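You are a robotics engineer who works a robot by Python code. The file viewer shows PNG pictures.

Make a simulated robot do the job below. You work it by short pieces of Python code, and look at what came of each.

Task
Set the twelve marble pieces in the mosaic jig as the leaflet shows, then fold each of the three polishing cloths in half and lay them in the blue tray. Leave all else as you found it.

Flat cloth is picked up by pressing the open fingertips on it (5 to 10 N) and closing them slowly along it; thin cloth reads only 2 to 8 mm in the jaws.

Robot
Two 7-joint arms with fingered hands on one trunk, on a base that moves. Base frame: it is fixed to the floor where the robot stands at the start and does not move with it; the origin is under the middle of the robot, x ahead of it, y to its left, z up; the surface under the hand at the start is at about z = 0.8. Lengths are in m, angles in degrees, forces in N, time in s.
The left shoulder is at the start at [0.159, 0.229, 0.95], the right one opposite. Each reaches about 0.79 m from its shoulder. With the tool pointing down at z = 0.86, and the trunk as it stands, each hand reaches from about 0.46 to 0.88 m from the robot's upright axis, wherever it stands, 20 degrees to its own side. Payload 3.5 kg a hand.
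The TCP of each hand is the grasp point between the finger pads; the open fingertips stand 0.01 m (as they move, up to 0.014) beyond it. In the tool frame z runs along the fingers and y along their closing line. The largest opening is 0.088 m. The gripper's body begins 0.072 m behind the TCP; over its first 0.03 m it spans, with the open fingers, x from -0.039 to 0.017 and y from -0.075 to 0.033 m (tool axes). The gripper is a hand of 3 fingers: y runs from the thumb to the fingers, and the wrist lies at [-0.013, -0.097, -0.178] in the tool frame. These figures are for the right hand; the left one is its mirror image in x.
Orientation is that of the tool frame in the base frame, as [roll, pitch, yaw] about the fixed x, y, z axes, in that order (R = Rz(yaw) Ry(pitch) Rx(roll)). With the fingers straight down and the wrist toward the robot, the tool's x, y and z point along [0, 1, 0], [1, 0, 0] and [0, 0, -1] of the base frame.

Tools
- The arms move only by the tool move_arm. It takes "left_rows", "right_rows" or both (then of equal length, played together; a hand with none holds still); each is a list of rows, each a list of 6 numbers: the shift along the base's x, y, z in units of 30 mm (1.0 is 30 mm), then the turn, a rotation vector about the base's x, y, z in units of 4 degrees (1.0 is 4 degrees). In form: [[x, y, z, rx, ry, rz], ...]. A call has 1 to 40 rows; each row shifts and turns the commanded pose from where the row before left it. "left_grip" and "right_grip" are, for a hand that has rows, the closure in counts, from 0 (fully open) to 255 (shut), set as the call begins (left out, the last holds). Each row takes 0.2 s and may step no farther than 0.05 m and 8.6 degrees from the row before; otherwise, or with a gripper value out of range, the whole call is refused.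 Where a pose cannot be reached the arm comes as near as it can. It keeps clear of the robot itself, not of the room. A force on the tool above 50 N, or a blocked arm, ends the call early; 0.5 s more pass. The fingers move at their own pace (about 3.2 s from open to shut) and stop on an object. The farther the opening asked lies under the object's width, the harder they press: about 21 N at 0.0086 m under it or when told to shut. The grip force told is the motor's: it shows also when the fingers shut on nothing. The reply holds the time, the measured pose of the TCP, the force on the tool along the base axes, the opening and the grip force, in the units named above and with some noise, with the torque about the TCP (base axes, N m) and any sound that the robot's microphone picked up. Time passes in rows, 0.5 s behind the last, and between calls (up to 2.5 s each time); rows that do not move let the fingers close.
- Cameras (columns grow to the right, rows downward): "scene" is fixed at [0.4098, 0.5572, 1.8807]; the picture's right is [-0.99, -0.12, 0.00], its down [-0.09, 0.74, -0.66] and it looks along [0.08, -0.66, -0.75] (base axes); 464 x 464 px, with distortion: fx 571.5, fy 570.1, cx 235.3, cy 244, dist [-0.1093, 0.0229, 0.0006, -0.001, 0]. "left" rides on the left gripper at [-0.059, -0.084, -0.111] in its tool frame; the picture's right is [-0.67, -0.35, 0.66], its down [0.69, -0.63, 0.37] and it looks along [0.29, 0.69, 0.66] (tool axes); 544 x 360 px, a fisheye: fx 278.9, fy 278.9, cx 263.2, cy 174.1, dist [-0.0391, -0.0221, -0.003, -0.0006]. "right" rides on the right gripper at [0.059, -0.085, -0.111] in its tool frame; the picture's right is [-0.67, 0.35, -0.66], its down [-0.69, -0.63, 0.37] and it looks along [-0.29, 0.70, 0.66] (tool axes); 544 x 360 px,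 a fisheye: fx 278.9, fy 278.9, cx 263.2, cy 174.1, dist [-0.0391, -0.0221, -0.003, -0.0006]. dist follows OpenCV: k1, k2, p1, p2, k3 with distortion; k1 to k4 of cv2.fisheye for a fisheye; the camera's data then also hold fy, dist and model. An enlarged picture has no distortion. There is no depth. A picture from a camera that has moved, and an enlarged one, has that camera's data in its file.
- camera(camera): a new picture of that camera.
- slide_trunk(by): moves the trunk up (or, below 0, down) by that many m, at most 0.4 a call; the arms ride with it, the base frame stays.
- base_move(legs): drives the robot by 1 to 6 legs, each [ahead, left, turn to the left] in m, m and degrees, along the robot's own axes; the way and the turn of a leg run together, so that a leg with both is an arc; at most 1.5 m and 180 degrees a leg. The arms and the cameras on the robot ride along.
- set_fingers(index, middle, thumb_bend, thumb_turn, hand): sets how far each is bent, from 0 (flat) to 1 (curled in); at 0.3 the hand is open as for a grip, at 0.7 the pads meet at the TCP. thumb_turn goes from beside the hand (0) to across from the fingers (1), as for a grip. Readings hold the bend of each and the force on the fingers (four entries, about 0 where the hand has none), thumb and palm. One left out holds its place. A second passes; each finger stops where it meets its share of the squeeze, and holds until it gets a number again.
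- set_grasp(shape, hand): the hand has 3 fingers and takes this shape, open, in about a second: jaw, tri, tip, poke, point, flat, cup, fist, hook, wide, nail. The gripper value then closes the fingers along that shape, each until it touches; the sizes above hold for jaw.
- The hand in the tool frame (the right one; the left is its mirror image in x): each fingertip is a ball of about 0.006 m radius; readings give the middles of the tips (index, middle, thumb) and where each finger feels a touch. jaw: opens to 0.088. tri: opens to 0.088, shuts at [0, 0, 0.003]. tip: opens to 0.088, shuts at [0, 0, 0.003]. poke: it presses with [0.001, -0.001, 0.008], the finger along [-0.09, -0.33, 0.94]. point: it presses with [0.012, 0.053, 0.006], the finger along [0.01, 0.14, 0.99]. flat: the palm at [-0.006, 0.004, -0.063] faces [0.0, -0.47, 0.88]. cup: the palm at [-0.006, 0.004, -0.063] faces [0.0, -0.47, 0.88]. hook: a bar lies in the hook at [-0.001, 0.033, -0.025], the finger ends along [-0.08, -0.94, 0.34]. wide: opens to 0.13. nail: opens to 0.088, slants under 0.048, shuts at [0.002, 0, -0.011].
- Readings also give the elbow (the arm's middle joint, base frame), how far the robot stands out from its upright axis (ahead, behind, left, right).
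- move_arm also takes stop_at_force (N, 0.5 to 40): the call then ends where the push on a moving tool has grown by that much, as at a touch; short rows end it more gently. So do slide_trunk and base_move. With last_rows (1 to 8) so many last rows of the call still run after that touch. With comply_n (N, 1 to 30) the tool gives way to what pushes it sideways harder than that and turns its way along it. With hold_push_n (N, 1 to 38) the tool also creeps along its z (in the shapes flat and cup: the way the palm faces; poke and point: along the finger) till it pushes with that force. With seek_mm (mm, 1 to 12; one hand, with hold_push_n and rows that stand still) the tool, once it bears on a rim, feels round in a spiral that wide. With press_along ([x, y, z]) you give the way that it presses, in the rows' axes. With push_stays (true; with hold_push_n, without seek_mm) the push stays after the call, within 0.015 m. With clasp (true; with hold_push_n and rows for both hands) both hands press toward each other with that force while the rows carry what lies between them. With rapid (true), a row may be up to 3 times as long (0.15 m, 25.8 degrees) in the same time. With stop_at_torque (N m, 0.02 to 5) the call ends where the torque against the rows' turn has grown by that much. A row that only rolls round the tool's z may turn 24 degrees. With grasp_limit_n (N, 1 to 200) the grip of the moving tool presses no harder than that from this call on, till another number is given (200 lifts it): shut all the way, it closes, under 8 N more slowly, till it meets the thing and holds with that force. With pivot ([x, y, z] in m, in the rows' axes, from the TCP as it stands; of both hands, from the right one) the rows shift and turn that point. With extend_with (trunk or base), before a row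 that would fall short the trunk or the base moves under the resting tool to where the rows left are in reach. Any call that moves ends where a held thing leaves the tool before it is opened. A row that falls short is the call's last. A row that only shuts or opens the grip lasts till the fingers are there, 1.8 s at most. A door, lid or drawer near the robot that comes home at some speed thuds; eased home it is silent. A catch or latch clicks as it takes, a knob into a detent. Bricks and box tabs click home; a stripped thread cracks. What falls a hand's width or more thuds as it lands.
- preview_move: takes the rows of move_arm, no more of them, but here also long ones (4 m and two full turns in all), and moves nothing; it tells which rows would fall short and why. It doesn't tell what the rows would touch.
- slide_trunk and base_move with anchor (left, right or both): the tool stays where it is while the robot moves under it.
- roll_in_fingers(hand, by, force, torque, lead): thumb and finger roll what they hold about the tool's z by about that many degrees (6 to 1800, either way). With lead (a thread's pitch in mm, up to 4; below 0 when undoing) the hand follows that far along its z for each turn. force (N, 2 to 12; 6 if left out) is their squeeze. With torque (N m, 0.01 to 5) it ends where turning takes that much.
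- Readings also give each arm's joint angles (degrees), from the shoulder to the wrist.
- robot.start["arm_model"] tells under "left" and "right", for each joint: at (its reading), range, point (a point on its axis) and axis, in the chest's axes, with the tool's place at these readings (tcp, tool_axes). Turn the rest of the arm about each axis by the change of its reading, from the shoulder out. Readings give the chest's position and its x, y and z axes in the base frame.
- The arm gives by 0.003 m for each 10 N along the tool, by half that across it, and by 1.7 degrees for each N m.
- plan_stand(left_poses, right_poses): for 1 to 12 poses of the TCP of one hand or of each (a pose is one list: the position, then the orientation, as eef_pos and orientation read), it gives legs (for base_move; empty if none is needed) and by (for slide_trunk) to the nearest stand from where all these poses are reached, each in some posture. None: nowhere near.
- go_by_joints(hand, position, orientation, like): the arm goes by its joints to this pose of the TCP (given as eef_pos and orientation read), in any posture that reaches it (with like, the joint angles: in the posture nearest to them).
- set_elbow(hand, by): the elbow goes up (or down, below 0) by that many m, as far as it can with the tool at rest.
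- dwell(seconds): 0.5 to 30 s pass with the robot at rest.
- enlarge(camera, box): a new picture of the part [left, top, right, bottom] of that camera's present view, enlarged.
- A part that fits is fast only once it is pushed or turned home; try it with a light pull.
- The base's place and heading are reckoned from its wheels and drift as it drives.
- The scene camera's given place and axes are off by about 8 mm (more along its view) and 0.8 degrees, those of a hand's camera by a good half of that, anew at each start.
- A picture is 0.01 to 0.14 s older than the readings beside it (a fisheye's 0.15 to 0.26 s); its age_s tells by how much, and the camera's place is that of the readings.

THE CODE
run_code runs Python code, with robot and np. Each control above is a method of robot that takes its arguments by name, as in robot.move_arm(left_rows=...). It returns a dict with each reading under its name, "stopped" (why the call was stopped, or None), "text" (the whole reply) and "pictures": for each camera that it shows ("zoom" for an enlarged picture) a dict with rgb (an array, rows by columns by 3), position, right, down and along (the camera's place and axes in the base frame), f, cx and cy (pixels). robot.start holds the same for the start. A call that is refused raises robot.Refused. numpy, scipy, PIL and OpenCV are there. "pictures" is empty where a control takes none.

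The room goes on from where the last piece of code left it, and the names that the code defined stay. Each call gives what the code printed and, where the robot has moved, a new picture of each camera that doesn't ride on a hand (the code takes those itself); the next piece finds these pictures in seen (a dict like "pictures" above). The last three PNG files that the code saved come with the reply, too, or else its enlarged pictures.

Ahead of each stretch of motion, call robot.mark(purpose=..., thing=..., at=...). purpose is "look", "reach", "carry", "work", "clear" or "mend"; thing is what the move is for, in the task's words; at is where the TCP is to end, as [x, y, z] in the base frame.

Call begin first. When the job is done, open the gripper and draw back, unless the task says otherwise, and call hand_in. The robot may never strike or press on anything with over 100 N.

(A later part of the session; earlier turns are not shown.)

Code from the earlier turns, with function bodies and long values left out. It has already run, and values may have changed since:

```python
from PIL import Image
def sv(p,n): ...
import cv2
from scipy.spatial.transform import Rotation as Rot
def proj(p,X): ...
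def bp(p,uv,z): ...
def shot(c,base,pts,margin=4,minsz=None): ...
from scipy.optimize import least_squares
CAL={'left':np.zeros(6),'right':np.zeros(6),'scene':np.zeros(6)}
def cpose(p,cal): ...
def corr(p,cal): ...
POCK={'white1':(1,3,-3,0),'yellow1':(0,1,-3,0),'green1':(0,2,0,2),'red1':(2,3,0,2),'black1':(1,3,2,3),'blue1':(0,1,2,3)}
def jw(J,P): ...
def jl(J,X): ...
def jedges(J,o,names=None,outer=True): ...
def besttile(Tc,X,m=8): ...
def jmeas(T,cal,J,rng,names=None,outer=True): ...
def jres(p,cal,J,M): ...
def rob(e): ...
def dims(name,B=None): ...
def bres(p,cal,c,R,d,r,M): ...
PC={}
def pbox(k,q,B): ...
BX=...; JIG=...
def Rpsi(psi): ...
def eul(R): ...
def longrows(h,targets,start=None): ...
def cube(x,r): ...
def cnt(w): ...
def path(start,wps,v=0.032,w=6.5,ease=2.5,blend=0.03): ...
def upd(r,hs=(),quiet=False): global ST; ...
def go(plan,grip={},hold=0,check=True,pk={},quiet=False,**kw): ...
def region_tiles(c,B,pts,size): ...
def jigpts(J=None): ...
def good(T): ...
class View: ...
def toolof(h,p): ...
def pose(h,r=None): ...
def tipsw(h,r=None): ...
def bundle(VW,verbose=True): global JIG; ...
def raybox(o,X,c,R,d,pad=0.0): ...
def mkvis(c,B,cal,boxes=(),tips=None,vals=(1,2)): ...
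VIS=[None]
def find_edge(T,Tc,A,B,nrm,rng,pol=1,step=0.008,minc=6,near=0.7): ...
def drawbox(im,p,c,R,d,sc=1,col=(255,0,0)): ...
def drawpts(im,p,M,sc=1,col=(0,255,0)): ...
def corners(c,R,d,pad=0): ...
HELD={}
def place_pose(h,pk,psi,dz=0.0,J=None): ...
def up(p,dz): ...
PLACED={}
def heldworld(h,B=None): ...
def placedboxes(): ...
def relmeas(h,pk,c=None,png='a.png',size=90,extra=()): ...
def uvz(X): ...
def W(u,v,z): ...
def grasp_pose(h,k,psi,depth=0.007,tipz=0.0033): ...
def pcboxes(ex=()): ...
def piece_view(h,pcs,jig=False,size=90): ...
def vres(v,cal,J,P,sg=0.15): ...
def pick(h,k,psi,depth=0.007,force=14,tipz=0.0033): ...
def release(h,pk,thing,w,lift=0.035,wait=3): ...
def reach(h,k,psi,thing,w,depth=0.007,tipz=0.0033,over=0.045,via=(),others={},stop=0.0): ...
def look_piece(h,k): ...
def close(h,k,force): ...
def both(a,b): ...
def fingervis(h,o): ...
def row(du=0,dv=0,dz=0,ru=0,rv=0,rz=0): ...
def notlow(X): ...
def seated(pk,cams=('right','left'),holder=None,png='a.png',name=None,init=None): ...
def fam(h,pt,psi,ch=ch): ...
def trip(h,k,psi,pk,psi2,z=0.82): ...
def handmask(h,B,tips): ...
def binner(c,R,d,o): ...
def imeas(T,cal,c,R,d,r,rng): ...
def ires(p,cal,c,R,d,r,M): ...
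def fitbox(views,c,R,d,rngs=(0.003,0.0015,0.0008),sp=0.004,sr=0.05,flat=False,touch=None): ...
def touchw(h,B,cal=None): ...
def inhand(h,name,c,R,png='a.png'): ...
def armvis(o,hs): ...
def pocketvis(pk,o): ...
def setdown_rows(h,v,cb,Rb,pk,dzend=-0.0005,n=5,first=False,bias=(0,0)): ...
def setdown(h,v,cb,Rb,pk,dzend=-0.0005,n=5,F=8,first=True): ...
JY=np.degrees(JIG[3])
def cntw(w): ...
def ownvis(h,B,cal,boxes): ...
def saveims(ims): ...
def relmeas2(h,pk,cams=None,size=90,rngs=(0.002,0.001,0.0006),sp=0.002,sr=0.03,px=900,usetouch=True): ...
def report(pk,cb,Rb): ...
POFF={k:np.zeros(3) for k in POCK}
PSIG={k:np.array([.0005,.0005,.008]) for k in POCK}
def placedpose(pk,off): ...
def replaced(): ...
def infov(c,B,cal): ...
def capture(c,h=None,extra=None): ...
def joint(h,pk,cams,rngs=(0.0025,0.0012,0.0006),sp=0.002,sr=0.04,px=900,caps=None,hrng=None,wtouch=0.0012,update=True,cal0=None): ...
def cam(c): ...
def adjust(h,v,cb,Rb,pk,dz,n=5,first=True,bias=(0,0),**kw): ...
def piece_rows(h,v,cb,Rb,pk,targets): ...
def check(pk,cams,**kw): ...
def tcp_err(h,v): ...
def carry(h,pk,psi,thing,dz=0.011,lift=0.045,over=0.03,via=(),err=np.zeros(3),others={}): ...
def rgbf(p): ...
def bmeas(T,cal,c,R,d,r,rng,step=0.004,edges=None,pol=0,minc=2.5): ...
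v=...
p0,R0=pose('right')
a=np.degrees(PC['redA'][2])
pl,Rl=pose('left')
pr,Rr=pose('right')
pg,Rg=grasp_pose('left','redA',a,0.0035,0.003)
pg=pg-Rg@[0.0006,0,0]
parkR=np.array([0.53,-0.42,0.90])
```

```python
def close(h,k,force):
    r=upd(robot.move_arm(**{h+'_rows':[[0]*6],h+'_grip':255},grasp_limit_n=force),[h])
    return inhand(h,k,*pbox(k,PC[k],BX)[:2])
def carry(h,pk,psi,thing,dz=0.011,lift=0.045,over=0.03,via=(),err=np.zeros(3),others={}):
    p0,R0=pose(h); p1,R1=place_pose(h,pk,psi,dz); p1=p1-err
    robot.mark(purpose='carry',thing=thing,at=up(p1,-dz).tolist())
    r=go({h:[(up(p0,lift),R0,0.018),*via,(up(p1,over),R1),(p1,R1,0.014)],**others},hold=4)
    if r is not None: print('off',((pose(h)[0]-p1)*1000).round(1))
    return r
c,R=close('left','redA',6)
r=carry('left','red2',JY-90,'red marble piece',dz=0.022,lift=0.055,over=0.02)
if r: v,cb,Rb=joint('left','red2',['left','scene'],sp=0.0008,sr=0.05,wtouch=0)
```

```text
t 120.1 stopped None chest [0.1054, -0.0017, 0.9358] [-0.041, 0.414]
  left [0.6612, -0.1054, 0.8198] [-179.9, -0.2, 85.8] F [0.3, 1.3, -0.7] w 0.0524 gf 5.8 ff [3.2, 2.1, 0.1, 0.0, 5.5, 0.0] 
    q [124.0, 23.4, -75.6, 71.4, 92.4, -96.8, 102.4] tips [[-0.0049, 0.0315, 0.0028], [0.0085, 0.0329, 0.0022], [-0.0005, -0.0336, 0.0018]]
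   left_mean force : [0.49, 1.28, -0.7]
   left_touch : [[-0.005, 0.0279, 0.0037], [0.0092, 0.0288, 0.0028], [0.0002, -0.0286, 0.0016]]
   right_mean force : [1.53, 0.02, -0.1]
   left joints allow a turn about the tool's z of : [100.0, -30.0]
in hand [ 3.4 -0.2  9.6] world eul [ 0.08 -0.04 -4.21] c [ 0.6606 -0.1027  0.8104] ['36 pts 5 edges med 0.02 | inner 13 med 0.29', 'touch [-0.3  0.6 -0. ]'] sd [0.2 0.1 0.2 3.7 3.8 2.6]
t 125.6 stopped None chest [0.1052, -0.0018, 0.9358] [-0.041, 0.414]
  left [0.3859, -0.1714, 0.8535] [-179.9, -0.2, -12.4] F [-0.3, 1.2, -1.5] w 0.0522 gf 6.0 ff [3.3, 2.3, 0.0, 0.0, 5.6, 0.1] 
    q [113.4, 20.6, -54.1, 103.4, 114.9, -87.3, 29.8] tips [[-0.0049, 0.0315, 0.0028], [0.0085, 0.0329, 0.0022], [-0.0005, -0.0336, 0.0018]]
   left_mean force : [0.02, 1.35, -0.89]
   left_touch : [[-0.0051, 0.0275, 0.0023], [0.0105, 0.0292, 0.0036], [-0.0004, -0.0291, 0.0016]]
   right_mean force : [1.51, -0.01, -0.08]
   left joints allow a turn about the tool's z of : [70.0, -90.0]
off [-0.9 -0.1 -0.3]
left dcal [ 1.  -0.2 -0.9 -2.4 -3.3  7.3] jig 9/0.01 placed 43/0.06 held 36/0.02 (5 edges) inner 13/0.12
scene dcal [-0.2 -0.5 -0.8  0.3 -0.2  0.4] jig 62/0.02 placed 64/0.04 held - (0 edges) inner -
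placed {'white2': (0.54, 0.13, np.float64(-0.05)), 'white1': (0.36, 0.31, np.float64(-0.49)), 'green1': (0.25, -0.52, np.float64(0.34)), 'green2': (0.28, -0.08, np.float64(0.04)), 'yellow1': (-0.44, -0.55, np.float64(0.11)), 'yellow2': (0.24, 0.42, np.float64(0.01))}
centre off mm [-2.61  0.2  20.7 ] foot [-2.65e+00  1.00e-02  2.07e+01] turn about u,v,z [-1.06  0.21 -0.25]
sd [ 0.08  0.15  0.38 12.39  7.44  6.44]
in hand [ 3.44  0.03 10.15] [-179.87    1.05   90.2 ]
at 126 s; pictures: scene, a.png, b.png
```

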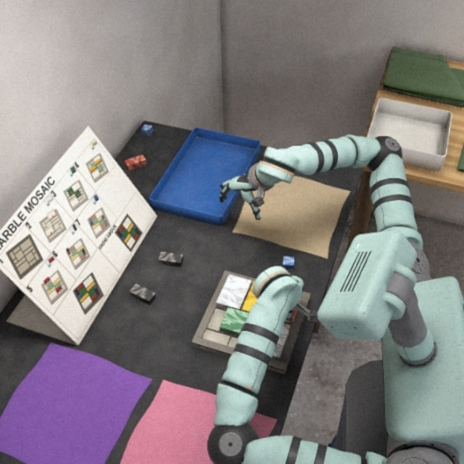

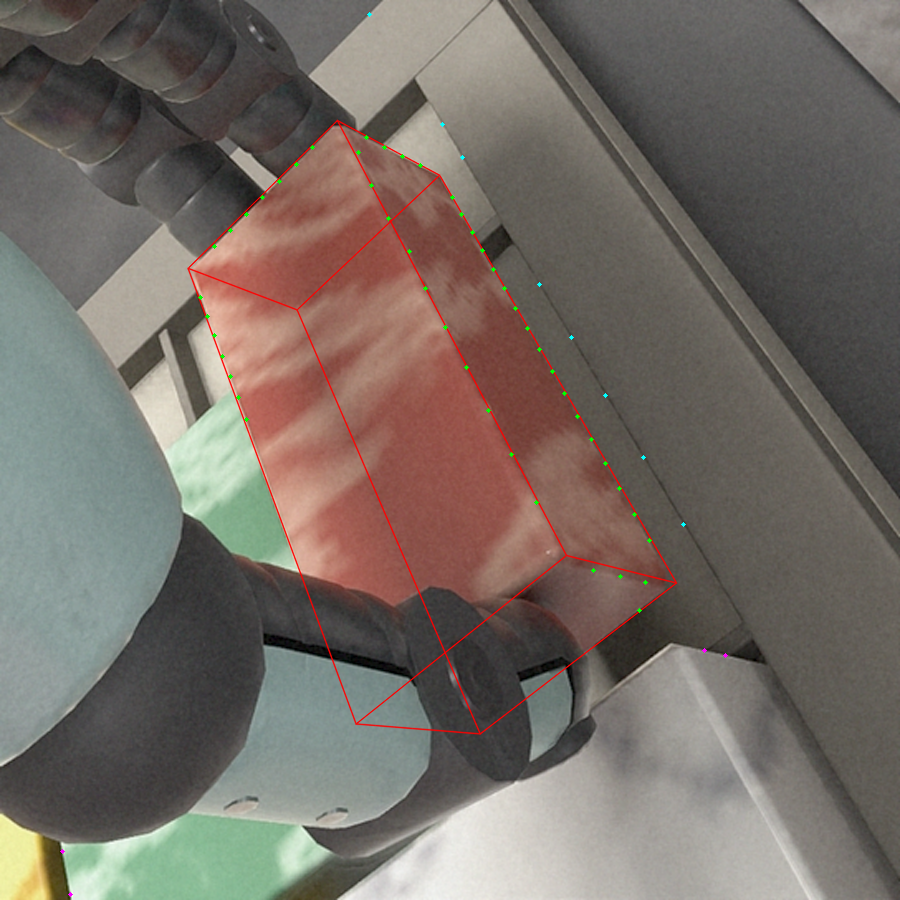

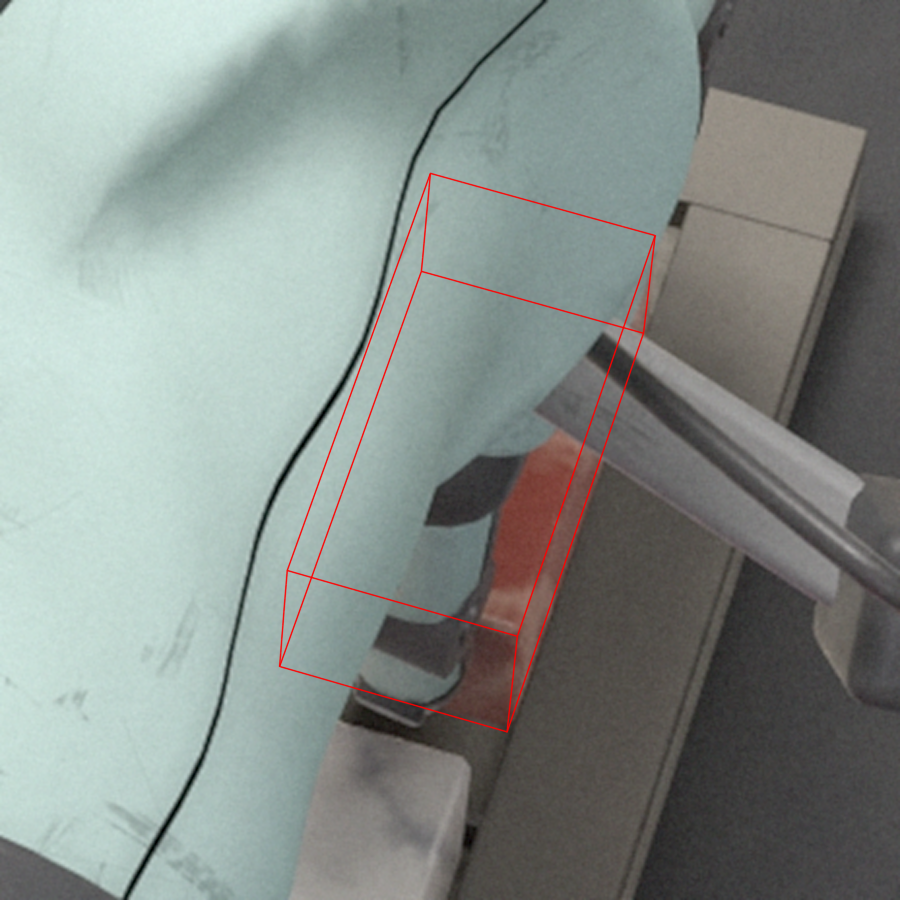

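```python
def jedge(J,e):
    kind,ax,g,side,t0,t1,lev=e
    if kind in'pi': v=np.sign(g)*J[6] if abs(g)==3 else g*J[4]+side*J[5]/2
    elif kind=='o': v=g*J[7]
    z={'top':0,'rib':-J[8],'floor':-J[9]}[lev]
    A=[0,0,z];B=[0,0,z];A[ax]=B[ax]=v;A[1-ax]=t0;B[1-ax]=t1
    n=[0,0,0]; n[ax]=side
    P=jw(J,[A,B]); return P[0],P[1],jw(J,n)-J[:3]
_jedges=jedges
def jedges(J,o,names=None,outer=True):
    E=_jedges(J,o,names,outer); ol=jl(J,o)
    for ax in(0,1):
        for g in(-1,1):
            if (ol[ax]-g*0.106)*g>0.012: E.append(('o',ax,g,-g,-.1,.1,'top'))
            if (ol[ax]-g*0.089)*g<-0.015: E.append(('i',ax,3*g,g,-.085,.085,'top'))
    return E
def iscol(C,col):
    r,g,b=[float(x) for x in C]; s=r+g+b+1
    return {'red':(r-g)/s>0.035 and (r-b)/s>0.035,'yellow':((r+g)/2-b)/s>0.08,'blue':(b-r)/s>0.04}.get(col,True)
def colorvis(T,cal,c,col):
    Tc=[corr(p,cal) for p in T]
    def vis(X):
        v=X-Tc[0]['position']; v/=np.linalg.norm(v); m=c-X; m-=v*(m@v); Y=X+m/np.linalg.norm(m)*0.002
        i=besttile(Tc,np.array([Y]))
        if i is None: return False
        u=proj(Tc[i],Y).round().astype(int); return iscol(T[i]['rgb'][u[1]-1:u[1]+2,u[0]-1:u[0]+2].mean((0,1)),col)
    return vis
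src=r'''
def joint(h,pk,cams,rngs=(0.0025,0.0012,0.0006),sp=0.002,sr=0.04,px=900,caps=None,hrng=None,wtouch=0,update=True,cal0=None):
    held=h is not None
    if held: cb,Rb,d=heldworld(h); col=pk[:-1]
    caps=caps or [capture(c,h,corners(cb,Rb,d,0.004) if held else None) for c in cams]
    cals=[(cal0 or {}).get(c,CAL[c]).copy() for c in cams]; pl=list(PLACED); offs=[POFF[k].copy() for k in pl]; r=BX[2]
    if held: p_t,R_t=toolof(h,caps[0][0]); o0,Rc0=cpose(caps[0][0],CAL[h]); cC=Rc0@(cb-o0); RC=Rc0@Rb; tw=touchw(h,caps[0][0])
    def hp(cal,x):
        o,Rc=cpose(caps[0][0],cal); return o+Rc.T@(cC+x[:3]),Rc.T@Rot.from_rotvec(x[3:]).as_matrix()@RC
    xh=np.zeros(6); nv=len(cams)
    for it,rng in enumerate(rngs):
        MM=[]; pb={k:(*placedpose(k,o_),dims(k)) for k,o_ in zip(pl,offs)}; hb=[(*hp(cals[0],xh),d)] if held else []
        for c,(B,T),cal in zip(cams,caps,cals):
            o=cpose(B,cal)[0]; fov=infov(c,B,cal); base=both(fov,armvis(o,[x for x in('left','right') if x!=c]))
            for x in('left','right'):
                if x!=c: base=both(base,fingervis(x,o))
            loose=pcboxes([HELD[h][0]] if held else []); m={}
            VIS[0]=both(base,mkvis(c,B,cal,list(pb.values())+hb+loose)); m['J']=jmeas(T,cal,JIG,max(rng,0.0008),[k for k in POCK if k not in PLACED]); m['P']={}
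            if it>0:
              for k in pl:
                VIS[0]=both(both(base,notlow),mkvis(c,B,cal,[b for kk,b in pb.items() if kk!=k]+hb)); m['P'][k]=bmeas(T,cal,*pb[k],r,min(rng,0.001),step=0.005)
            m['H']=[];m['I']=[]
            if held and (it>0 or c==h):
                if c!=h and col in('red','yellow','blue'): base=both(fov,colorvis(T,cal,hb[0][0],col))
                VIS[0]=both(both(base,pocketvis(pk,o)),ownvis(h,B,cal,list(pb.values())) if c==h else mkvis(c,B,cal,list(pb.values())))
                m['H']=bmeas(T,cal,*hb[0],r,rng if hrng is None else hrng[it],step=0.003,minc=2.0); m['I']=imeas(T,cal,*hb[0],r,max(rng if hrng is None else hrng[it],0.0008))
            VIS[0]=None; MM.append(m)
        sg=max(0.1,rng*120)
        def un(x): return [x[6*i:6*i+6] for i in range(nv)],x[6*nv:6*nv+6],[x[6*nv+6+3*j:6*nv+9+3*j] for j in range(len(pl))]
        def f(x):
            C,xh,O=un(x); R_=[xh/np.r_[[sp]*3,[sr]*3]]+[(o_-POFF[k])/PSIG[k] for k,o_ in zip(pl,O)]
            if held: c_,Rb_=hp(C[0],xh)
            for c,(B,T),cal,m in zip(cams,caps,C,MM):
                R_.append((cal-CAL[c])/np.r_[[.002]*3,[.002]*3])
                if m['J']: R_.append(rob(jres(B,cal,JIG,m['J'])/sg))
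                for k,o_ in zip(pl,O):
                    if m['P'].get(k): R_.append(0.7*rob(bres(B,cal,*placedpose(k,o_),dims(k),r,m['P'][k])/(sg*1.3)))
                if held: R_+=[(0.5 if c==h else 1)*rob(bres(B,cal,c_,Rb_,d,r,m['H'])/(sg*1.3)),0.4*rob(ires(B,cal,c_,Rb_,d,r,m['I'])/0.4)]
            return np.concatenate(R_)
        s=least_squares(f,np.r_[np.concatenate(cals),xh,np.concatenate(offs)],x_scale=1e-3,max_nfev=15); cals,xh,offs=un(s.x)
    cov=np.linalg.inv(s.jac.T@s.jac); sd=np.sqrt(np.diag(cov))
    for i,(c,(B,T),cal,m) in enumerate(zip(cams,caps,cals,MM)):
        def st(e): return '%d/%.2f'%(len(e),np.median(np.abs(e))) if len(e) else '-'
        t=c+' dcal %s sd %s jig %s'%(((cal-CAL[c])*1000).round(1),(sd[6*i:6*i+3]*1000).round(2),st(jres(B,cal,JIG,m['J'])) if m['J'] else '-')
        t+=' placed '+st(np.concatenate([bres(B,cal,*placedpose(k,o_),dims(k),r,m['P'][k]) for k,o_ in zip(pl,offs)]))
        if held: t+=' held %s (%d edges) inner %s'%(st(bres(B,cal,*hp(cals[0],xh),d,r,m['H'])),len(m['H']),st(ires(B,cal,*hp(cals[0],xh),d,r,m['I'])))
        print(t)
    print('placed',{k:(round(o_[0]*1000,2),round(o_[1]*1000,2),round(o_[2]*57.3,2)) for k,o_ in zip(pl,[list(map(float,o_)) for o_ in offs])})
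    if update:
        for j,(k,o_) in enumerate(zip(pl,offs)): POFF[k]=o_.copy(); PSIG[k]=np.maximum(sd[6*nv+6+3*j:6*nv+9+3*j],[.0001,.0001,.002])
        replaced()
    ims=[]
    if held: cb,Rb=hp(cals[0],xh); report(pk,cb,Rb); print('sd',(sd[6*nv:6*nv+6]*1000).round(2))
    for c,(B,T),cal,m in zip(cams,caps,cals,MM):
        z=corr(shot(c,corr(B,cal),corners(cb,Rb,d,0.008) if held else jigpts()),cal); sc=px/z['rgb'].shape[0]; im=cv2.resize(z['rgb'],(px,px),interpolation=cv2.INTER_CUBIC)
        im=(255*(im/255.)**0.75).astype(np.uint8)
        if held: drawbox(im,z,cb,Rb,d,sc); drawpts(im,z,m['H']+m['I'],sc)
        drawpts(im,z,m['J'],sc,(0,255,255))
        for k in m['P']: drawpts(im,z,m['P'][k],sc,(255,0,255))
        ims.append(im)
    saveims(ims); v=View(); v.p=caps[0][0]; v.cal=cals[0].copy(); v.caps=caps; v.c=cams[0]; v.cals=dict(zip(cams,cals))
    if held:
        cc=o0+Rc0.T@(cC+xh[:3]);RR=Rc0.T@Rot.from_rotvec(xh[3:]).as_matrix()@RC
        HELD[h]=(HELD[h][0],R_t.T@(cc-p_t),R_t.T@RR); print('in hand',(HELD[h][1]*1000).round(2),eul(HELD[h][2]).round(2))
        return v,cb,Rb
    return v
'''
exec(src)
v,cb,Rb=joint('left','red2',['left','scene'],sp=0.0008,sr=0.03,caps=v.caps,rngs=(0.002,0.0012,0.0008,0.0006))
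```

```text
left dcal [-0.6  1.5 -0.9  0.8  0.5  1.3] sd [0.33 0.33 0.29] jig 25/0.01 placed 16/0.05 held 36/0.02 (5 edges) inner 13/0.10
scene dcal [-0.8  1.5  0.1 -1.1 -0.6  1. ] sd [0.97 0.78 0.22] jig 98/0.05 placed 64/0.03 held 5/0.04 (1 edges) inner 1/0.54
placed {'white2': (0.54, 0.15, -0.04), 'white1': (0.37, 0.36, -0.41), 'green1': (0.26, -0.54, 0.41), 'green2': (0.28, -0.08, 0.04), 'yellow1': (-0.4, -0.55, 0.06), 'yellow2': (0.25, 0.5, 0.01)}
centre off mm [ 0.47  0.9  21.49] foot [ 0.5   0.69 21.49] turn about u,v,z [-1.18 -0.15 -0.41]
sd [ 0.1   0.15  0.37 13.78  9.64  9.11]
in hand [ 3.46  0.02 10.19] [-179.95    1.24   90.32]
at 126 s; pictures: a.png, b.png
```

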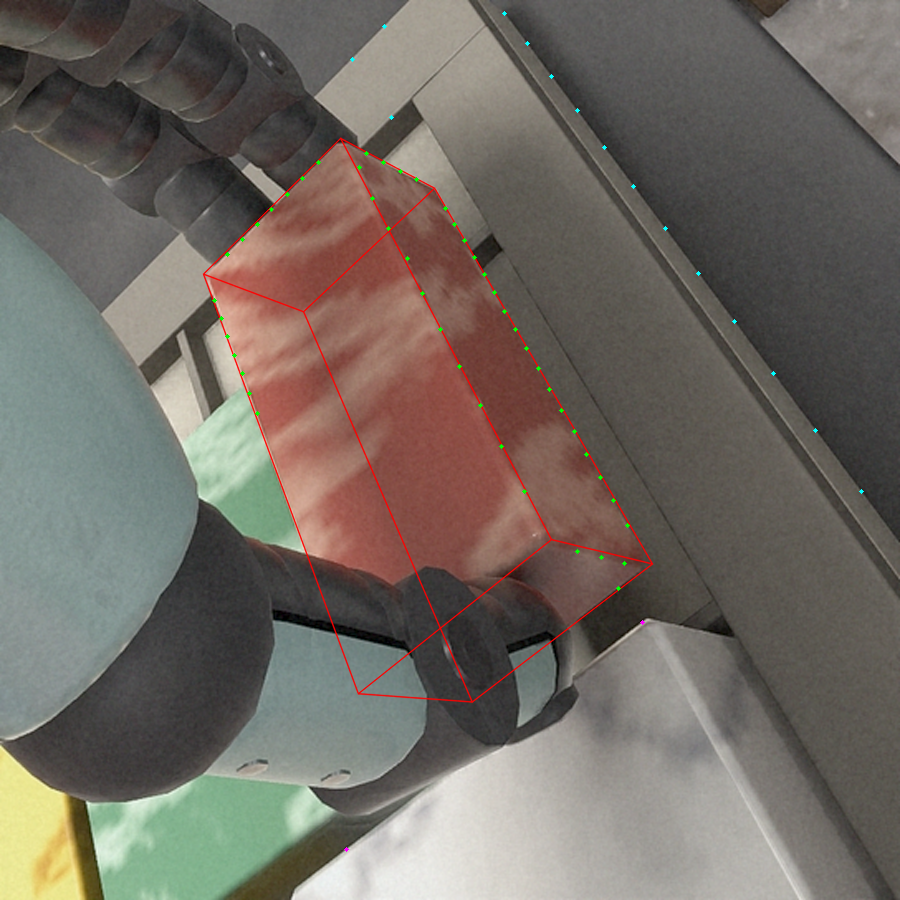

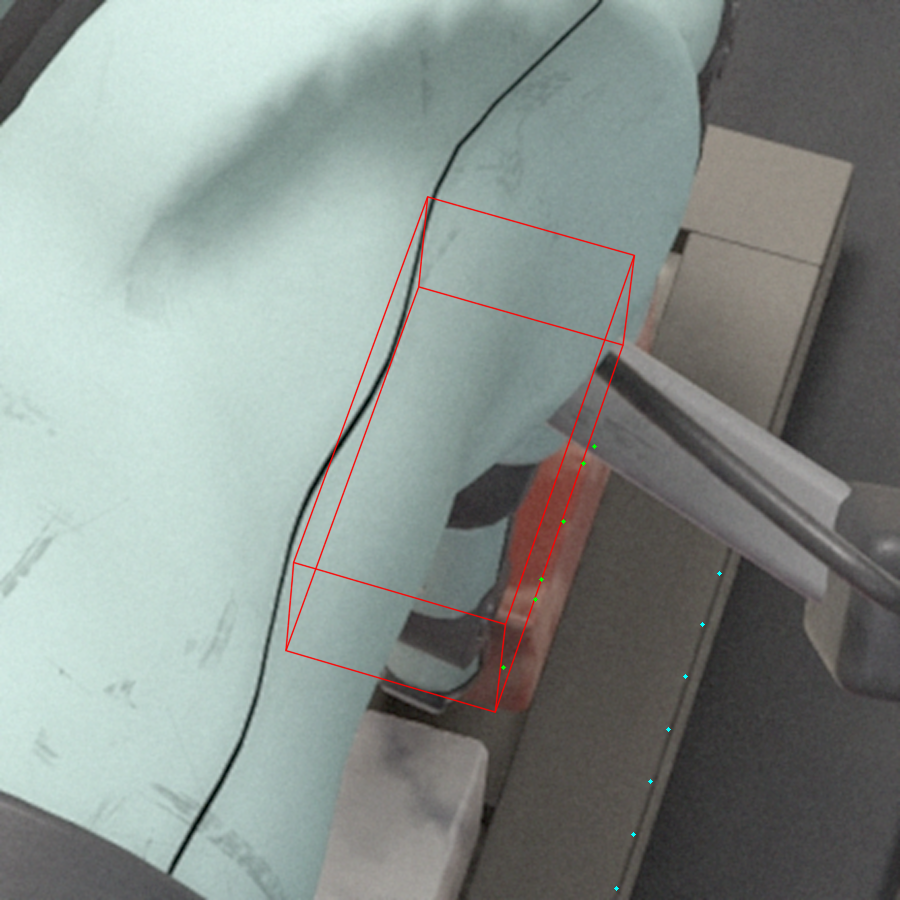

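```python
_jmeas=jmeas
def jmeas(T,cal,J,rng,names=None,outer=True):
    Tc=[corr(p,cal) for p in T]; M=[]
    for e in (jedges if rng<0.00085 else _jedges)(J,Tc[0]['position'],names,outer):
        A,B,n=jedge(J,e); r=find_edge(T,Tc,A,B,n,min(rng,0.0006) if (e[0] in 'oi' and rng<0.00085) else rng,minc=2.5)
        if len(r): M.append((e,r))
    return M
c0={'left':CAL['left']+np.array([1,-0.2,-0.9,-2.4,-3.3,7.3])/1000,'scene':CAL['scene']+np.array([-0.2,-0.5,-0.8,0.3,-0.2,0.4])/1000}
v,cb,Rb=joint('left','red2',['left','scene'],sp=0.0008,sr=0.03,caps=v.caps,rngs=(0.0012,0.0009,0.0008,0.0006),cal0=c0)
B=v.p; im=cv2.resize(B['rgb'],None,fx=2,fy=2); Image.fromarray(im).save('c.png')
```

```text
left dcal [ 1.1 -0.2 -1.  -2.7 -3.   6.7] sd [0.25 0.2  0.15] jig 31/0.01 placed 42/0.08 held 36/0.03 (5 edges) inner 13/0.09
scene dcal [-0.8  1.5  0.1 -1.1 -0.6  1. ] sd [0.93 0.76 0.22] jig 98/0.05 placed 64/0.03 held 13/0.03 (2 edges) inner 8/0.25
placed {'white2': (0.55, 0.19, -0.03), 'white1': (0.39, 0.38, -0.4), 'green1': (0.26, -0.54, 0.44), 'green2': (0.21, -0.08, 0.08), 'yellow1': (-0.38, -0.55, 0.03), 'yellow2': (0.22, 0.45, -0.02)}
centre off mm [-2.71  0.28 20.82] foot [-2.77  0.13 20.82] turn about u,v,z [-0.89  0.31 -0.3 ]
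sd [0.07 0.1  0.33 9.47 7.56 8.25]
in hand [3.400e+00 1.000e-02 1.006e+01] [-180.      0.87   90.21]
at 126 s; pictures: a.png, b.png, c.png
```

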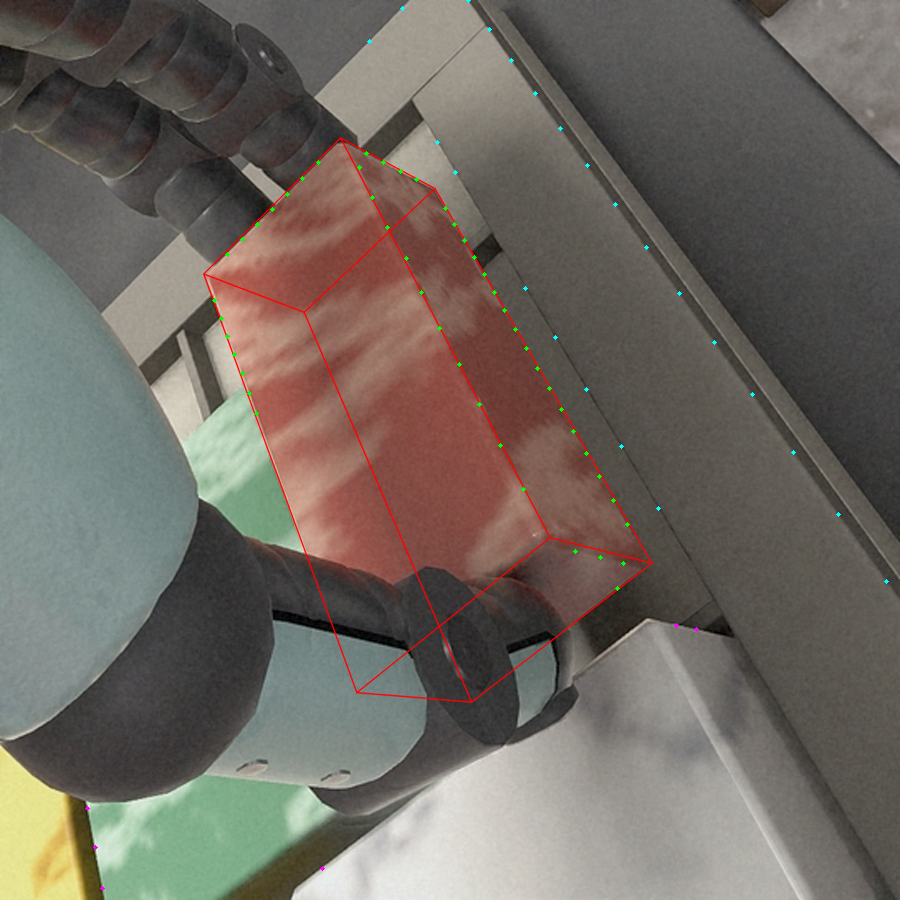

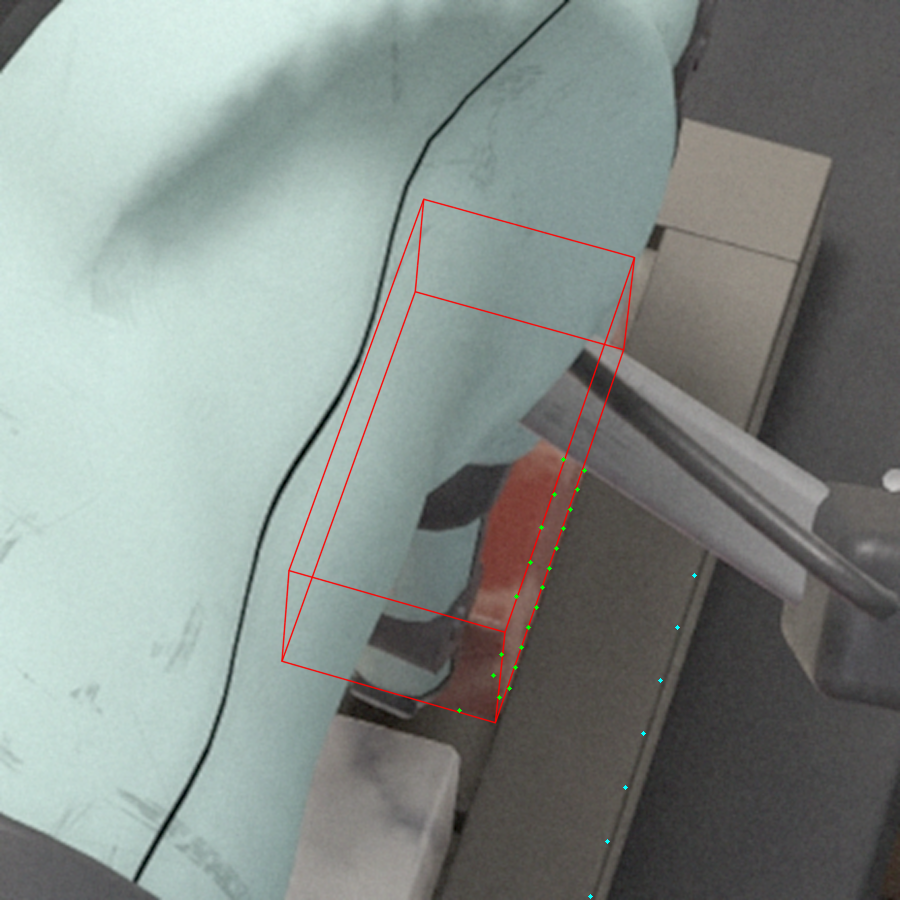

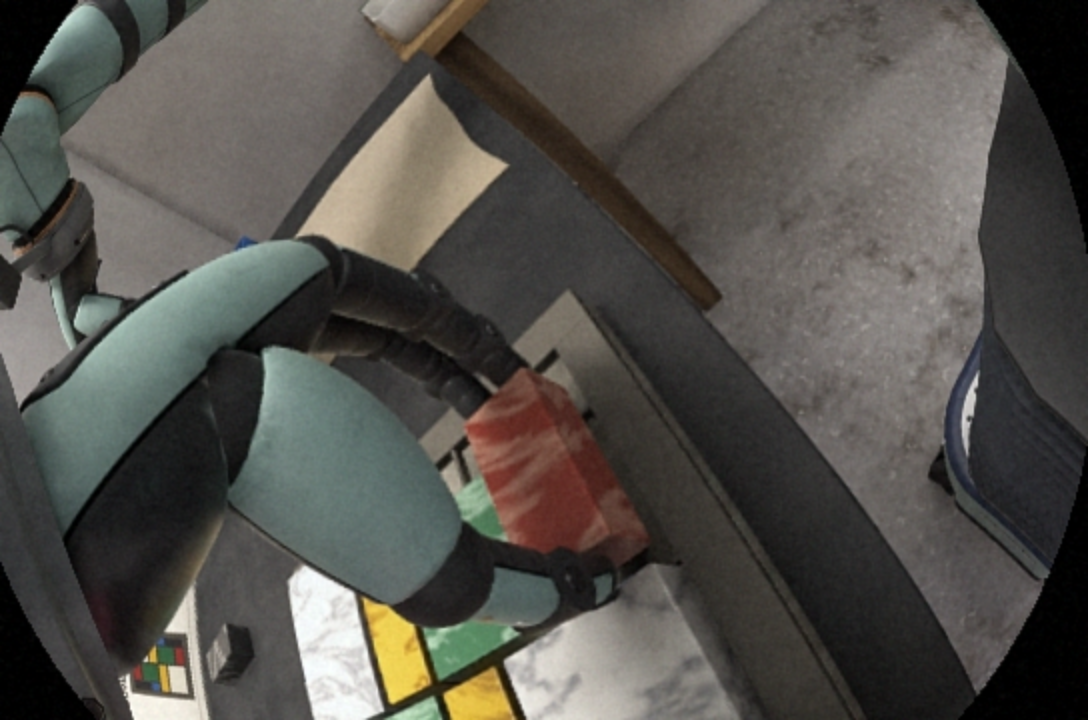

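```python
Bc=corr(v.p,v.cal); print('side table leg foot',uvz(bp(Bc,np.array([[722,298],[706,310]])/2,0.0)))
rows=piece_rows('left',v,cb,Rb,'red2',[(0,0.4,19.5,1,0,0,1),(0,0.7,9.2,6.4,0,0,3)])
r=upd(robot.move_arm(left_rows=rows+[[0]*6]*4),['left'])
v,cb,Rb=joint('left','red2',['left','scene'],sp=0.0005,sr=0.015,rngs=(0.0014,0.0009,0.0006),cal0=v.cals)
```

```text
side table leg foot [[ 3.11894296e-01 -7.15945471e-01 -1.11022302e-16]
 [ 3.54634811e-01 -7.22978528e-01 -1.11022302e-16]]
step mm [ 2.67 -0.41 -1.33] turn [ 1.89 -0.31  0.31]
step mm [  0.08  -1.57 -10.44] turn [ 5.4  -0.01  0.04]
t 127.3 stopped None chest [0.1052, -0.0018, 0.9358] [-0.041, 0.414]
  left [0.3887, -0.1736, 0.8419] [-172.7, -0.3, -12.0] F [-0.8, 0.7, -1.0] w 0.0526 gf 6.2 ff [3.3, 2.4, 0.0, 0.0, 5.5, 0.0] 
    q [117.7, 18.4, -58.0, 98.9, 118.3, -91.2, 31.2] tips [[-0.0039, 0.0322, 0.0027], [0.0098, 0.0333, 0.0029], [-0.0004, -0.0316, 0.0025]]
   left_mean force : [-0.72, 0.59, -1.01]
   left_touch : [[-0.0044, 0.0296, 0.0032], [0.0102, 0.028, 0.0025], [-0.0008, -0.0281, 0.0024]]
   right_mean force : [1.87, -0.04, -0.22]
   left joints allow a turn about the tool's z of : [60.0, -80.0]
left dcal [ 1.5 -0.6 -1.2  0.4 -1.5  1.1] sd [0.24 0.18 0.13] jig 33/0.01 placed 43/0.05 held 35/0.11 (4 edges) inner 13/0.19
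scene dcal [-1.   1.8  0.3 -1.3 -0.7  1.2] sd [0.97 0.79 0.22] jig 98/0.05 placed 65/0.03 held 21/0.05 (2 edges) inner 11/0.14
placed {'white2': (0.57, 0.22, -0.01), 'white1': (0.4, 0.39, -0.4), 'green1': (0.26, -0.5, 0.47), 'green2': (0.14, -0.1, 0.1), 'yellow1': (-0.37, -0.55, 0.02), 'yellow2': (0.21, 0.46, -0.02)}
centre off mm [ 0.14  0.45 10.08] foot [ 0.09  1.64 10.15] turn about u,v,z [6.84 0.25 0.96]
sd [0.11 0.13 0.3  9.   8.11 5.33]
in hand [ 3.05 -0.3   9.58] [179.59   0.48  89.29]
at 127 s; pictures: scene, a.png, b.png
```

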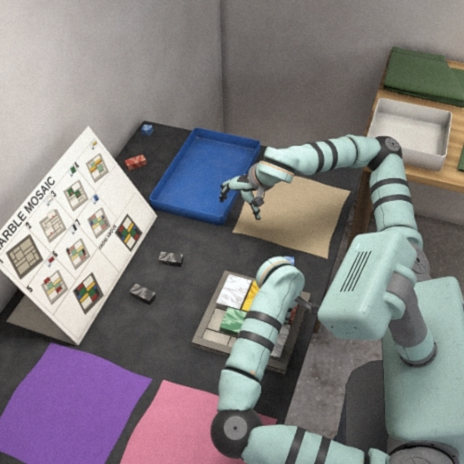

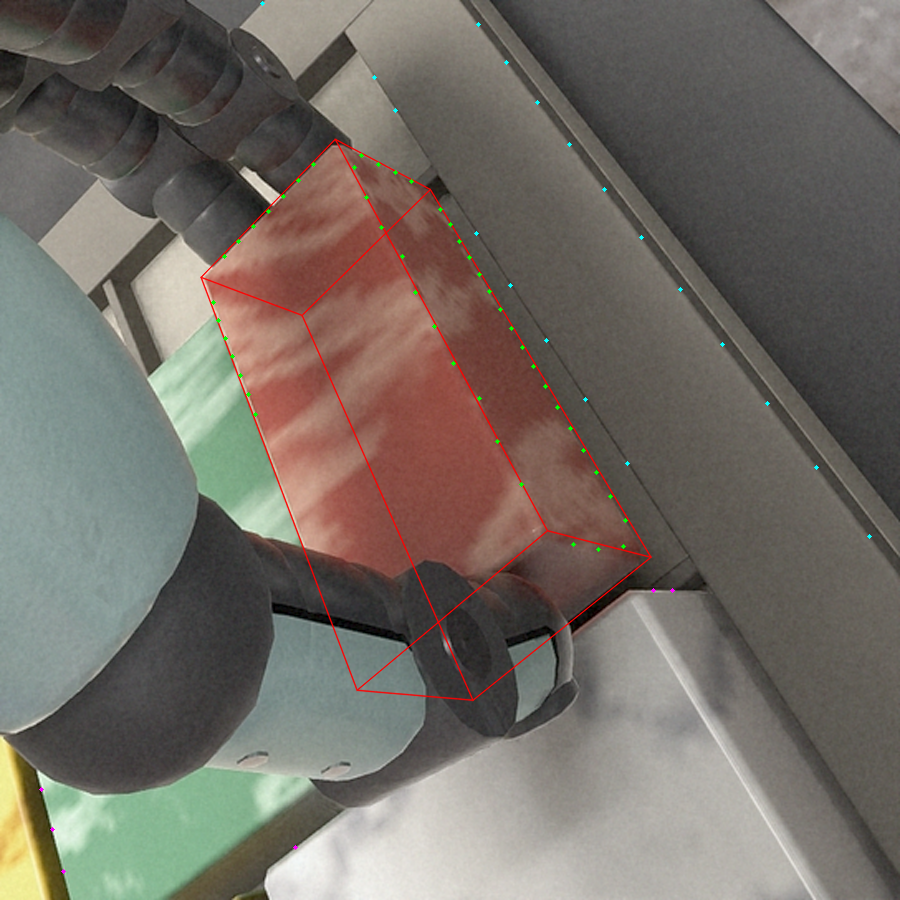

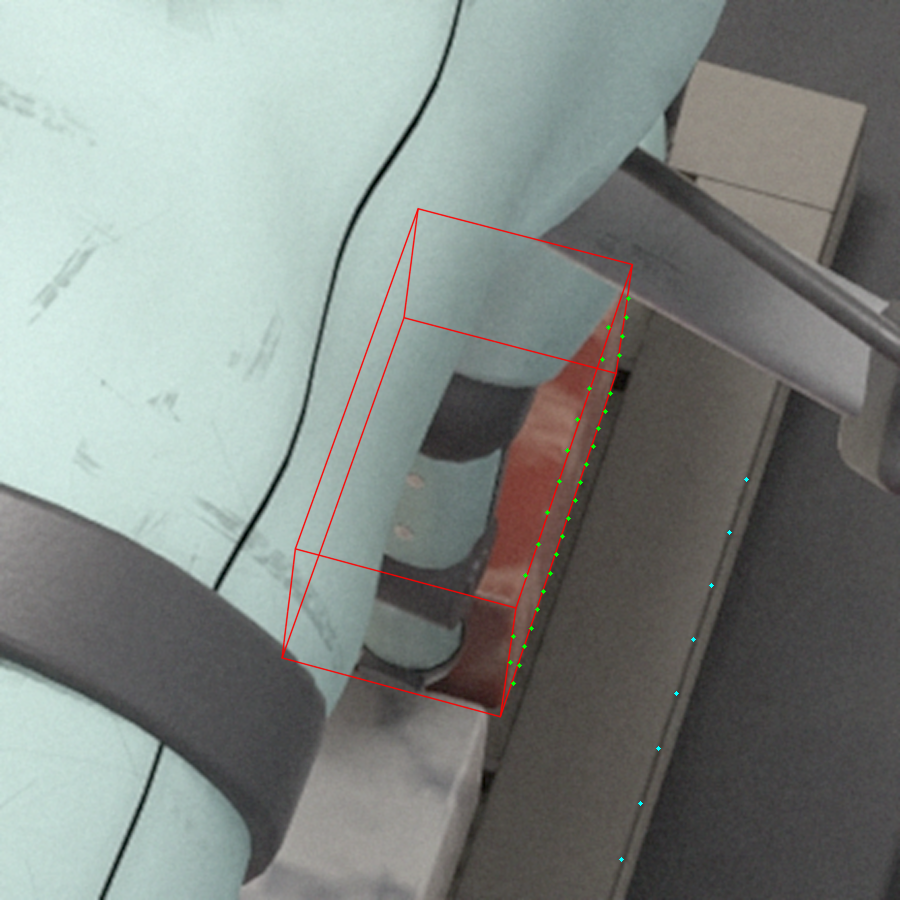

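```python
rows=piece_rows('left',v,cb,Rb,'red2',[(0.05,1.2,9.5,6.84,0.25,0.15,1),(0.05,1.2,5.7,6.84,0.25,0.15,2),(0.05,-0.9,5.7,6.84,0.25,0.15,2)])
r=upd(robot.move_arm(left_rows=rows+[[0]*6]*4,stop_at_force=8),['left'])
v,cb,Rb=joint('left','red2',['left','scene'],sp=0.0006,sr=0.015,rngs=(0.0014,0.0009,0.0006),cal0=v.cals)
```

```text
step mm [-0.06 -0.4  -0.65] turn [-0.    0.05 -0.81]
step mm [ 0.01 -0.   -3.8 ] turn [0. 0. 0.]
step mm [-0.  -2.1  0. ] turn [0. 0. 0.]
t 129.3 stopped None chest [0.1052, -0.0017, 0.9358] [-0.041, 0.414]
  left [0.3877, -0.1758, 0.8372] [-172.6, -0.2, -12.5] F [-0.1, 1.2, -1.5] w 0.0517 gf 5.7 ff [3.0, 2.2, 0.0, 0.0, 6.2, 0.0] 
    q [117.2, 17.8, -58.4, 98.6, 117.8, -91.0, 30.6] tips [[-0.0043, 0.032, 0.0032], [0.0098, 0.0333, 0.0029], [-0.0002, -0.0331, 0.0027]]
   left_mean force : [-0.13, 1.18, -1.46]
   left_touch : [[-0.0044, 0.0282, 0.0031], [0.0095, 0.0276, 0.0032], [0.0, -0.0278, 0.002]]
   right_mean force : [1.85, -0.08, -0.2]
   left joints allow a turn about the tool's z of : [60.0, -90.0]
left dcal [ 1.6 -0.6 -0.8  0.2 -1.4  1.1] sd [0.24 0.18 0.13] jig 26/0.01 placed 43/0.05 held 30/0.06 (5 edges) inner 12/0.09
scene dcal [-0.9  1.7  0.2 -1.3 -0.6  1.1] sd [0.97 0.78 0.21] jig 97/0.04 placed 65/0.03 held 16/0.03 (2 edges) inner 12/0.09
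placed {'white2': (0.56, 0.25, 0.01), 'white1': (0.4, 0.4, -0.39), 'green1': (0.26, -0.5, 0.49), 'green2': (0.08, -0.12, 0.12), 'yellow1': (-0.38, -0.55, 0.01), 'yellow2': (0.2, 0.47, -0.02)}
centre off mm [-0.09 -1.66  5.62] foot [-0.13 -0.37  5.71] turn about u,v,z [7.43 0.24 0.07]
sd [0.09 0.11 0.28 8.16 7.28 5.45]
in hand [ 3.31 -0.69  9.32] [ 1.7967e+02 -4.0000e-02  8.9680e+01]
at 129 s; pictures: scene, a.png, b.png
```

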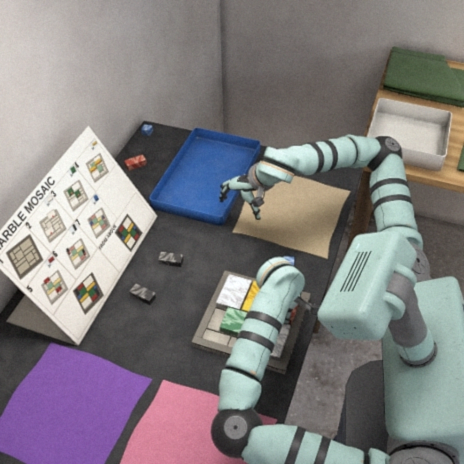

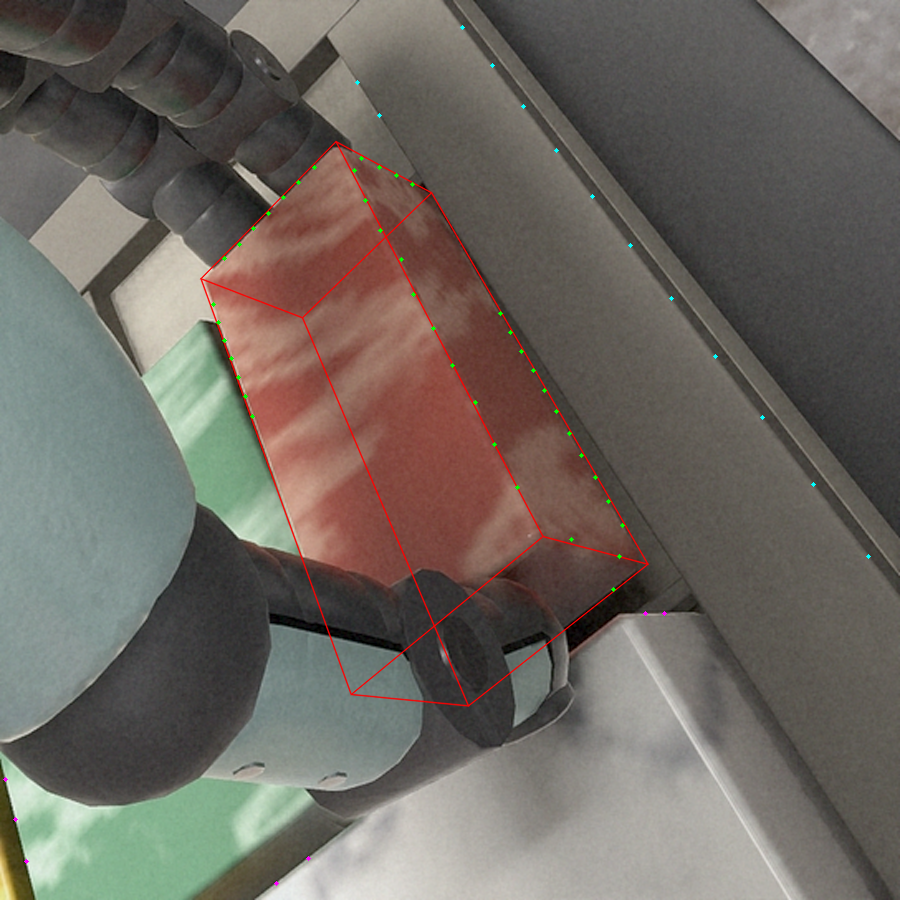

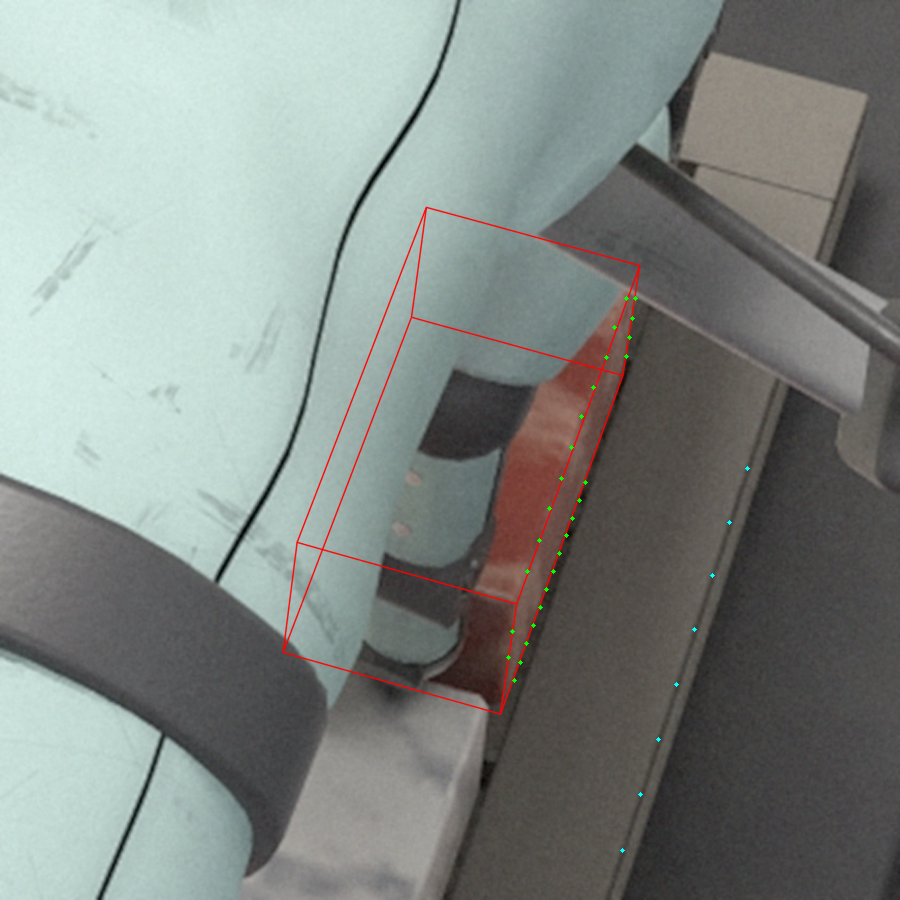

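```python
p0,R0=pose('left'); parkL=W(0.335,-0.02,0.89)
robot.mark(purpose='clear',thing='red marble piece',at=parkL.tolist())
rows=[[0]*6]*3+longrows('left',path((p0,R0),[(up(p0,0.04),R0,0.018),(parkL,Rpsi(JY-90))]),(p0,R0))+[[0]*6]*2
print(robot.preview_move(left_rows=rows)['text'])
r=upd(robot.move_arm(left_rows=rows,left_grip=cnt(0.064)),['left'])
HELD.pop('left'); PC.pop('redA'); PLACED['red2']=None; replaced()
check('red2',['scene','left'],cal0=v.cals)
Image.fromarray(cv2.resize(cam('left')['rgb'],None,fx=2,fy=2,interpolation=cv2.INTER_CUBIC)).save('c.png')
```

```text
every row is in reach
left fingertips at the last pose, as now bent (base frame): [[0.313, -0.12, 0.886], [0.327, -0.124, 0.886], [0.331, -0.058, 0.887]]
t 133.1 stopped None chest [0.1051, -0.0015, 0.9357] [-0.041, 0.414]
  left [0.3238, -0.0896, 0.8894] [-179.9, -0.3, -12.2] F [-0.1, 0.6, -1.0] w 0.0623 gf 0.0 ff [0.1, 0.0, 0.0, 0.0, 0.1, 0.0] 
    q [116.6, 33.5, -49.4, 124.9, 122.4, -87.1, 43.7] tips [[-0.0038, 0.0369, 0.0033], [0.0099, 0.037, 0.0043], [-0.0008, -0.0393, 0.0019]]
   left_mean force : [-0.15, 0.55, -1.2]
   right_mean force : [1.76, 0.13, -0.51]
   left joints allow a turn about the tool's z of : [60.0, 0.0]
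scene dcal [-0.4  1.7 -0.  -1.2 -0.3  0.2] sd [0.68 0.77 0.35] jig 122/0.04 placed 152/0.04
left dcal [ 1.6 -1.  -1.5 -0.2  0.8  1.6] sd [0.23 0.39 0.38] jig 22/0.01 placed 50/0.04
placed {'white2': (0.42, 0.22, 0.07), 'white1': (0.36, 0.4, -0.39), 'green1': (0.26, -0.47, 0.47), 'green2': (-0.06, -0.05, 0.03), 'yellow1': (-0.42, -0.51, -0.0), 'yellow2': (0.2, 0.46, -0.01), 'red2': (-0.75, 0.0, -0.09)}
centre off mm [-0.8   0.01 -0.16] foot [-0.78  0.02 -0.16] turn about u,v,z [ 0.06 -0.12 -0.41]
['17 pts 1 edges med 0.05 | inner 0 med 0.00', '0 pts 0 edges med 0.00 | inner 0 med 0.00'] [ 0.6  2.   2.  39.6 39.7  6.5]
at 133 s; pictures: scene, a.png, b.png, c.png
```

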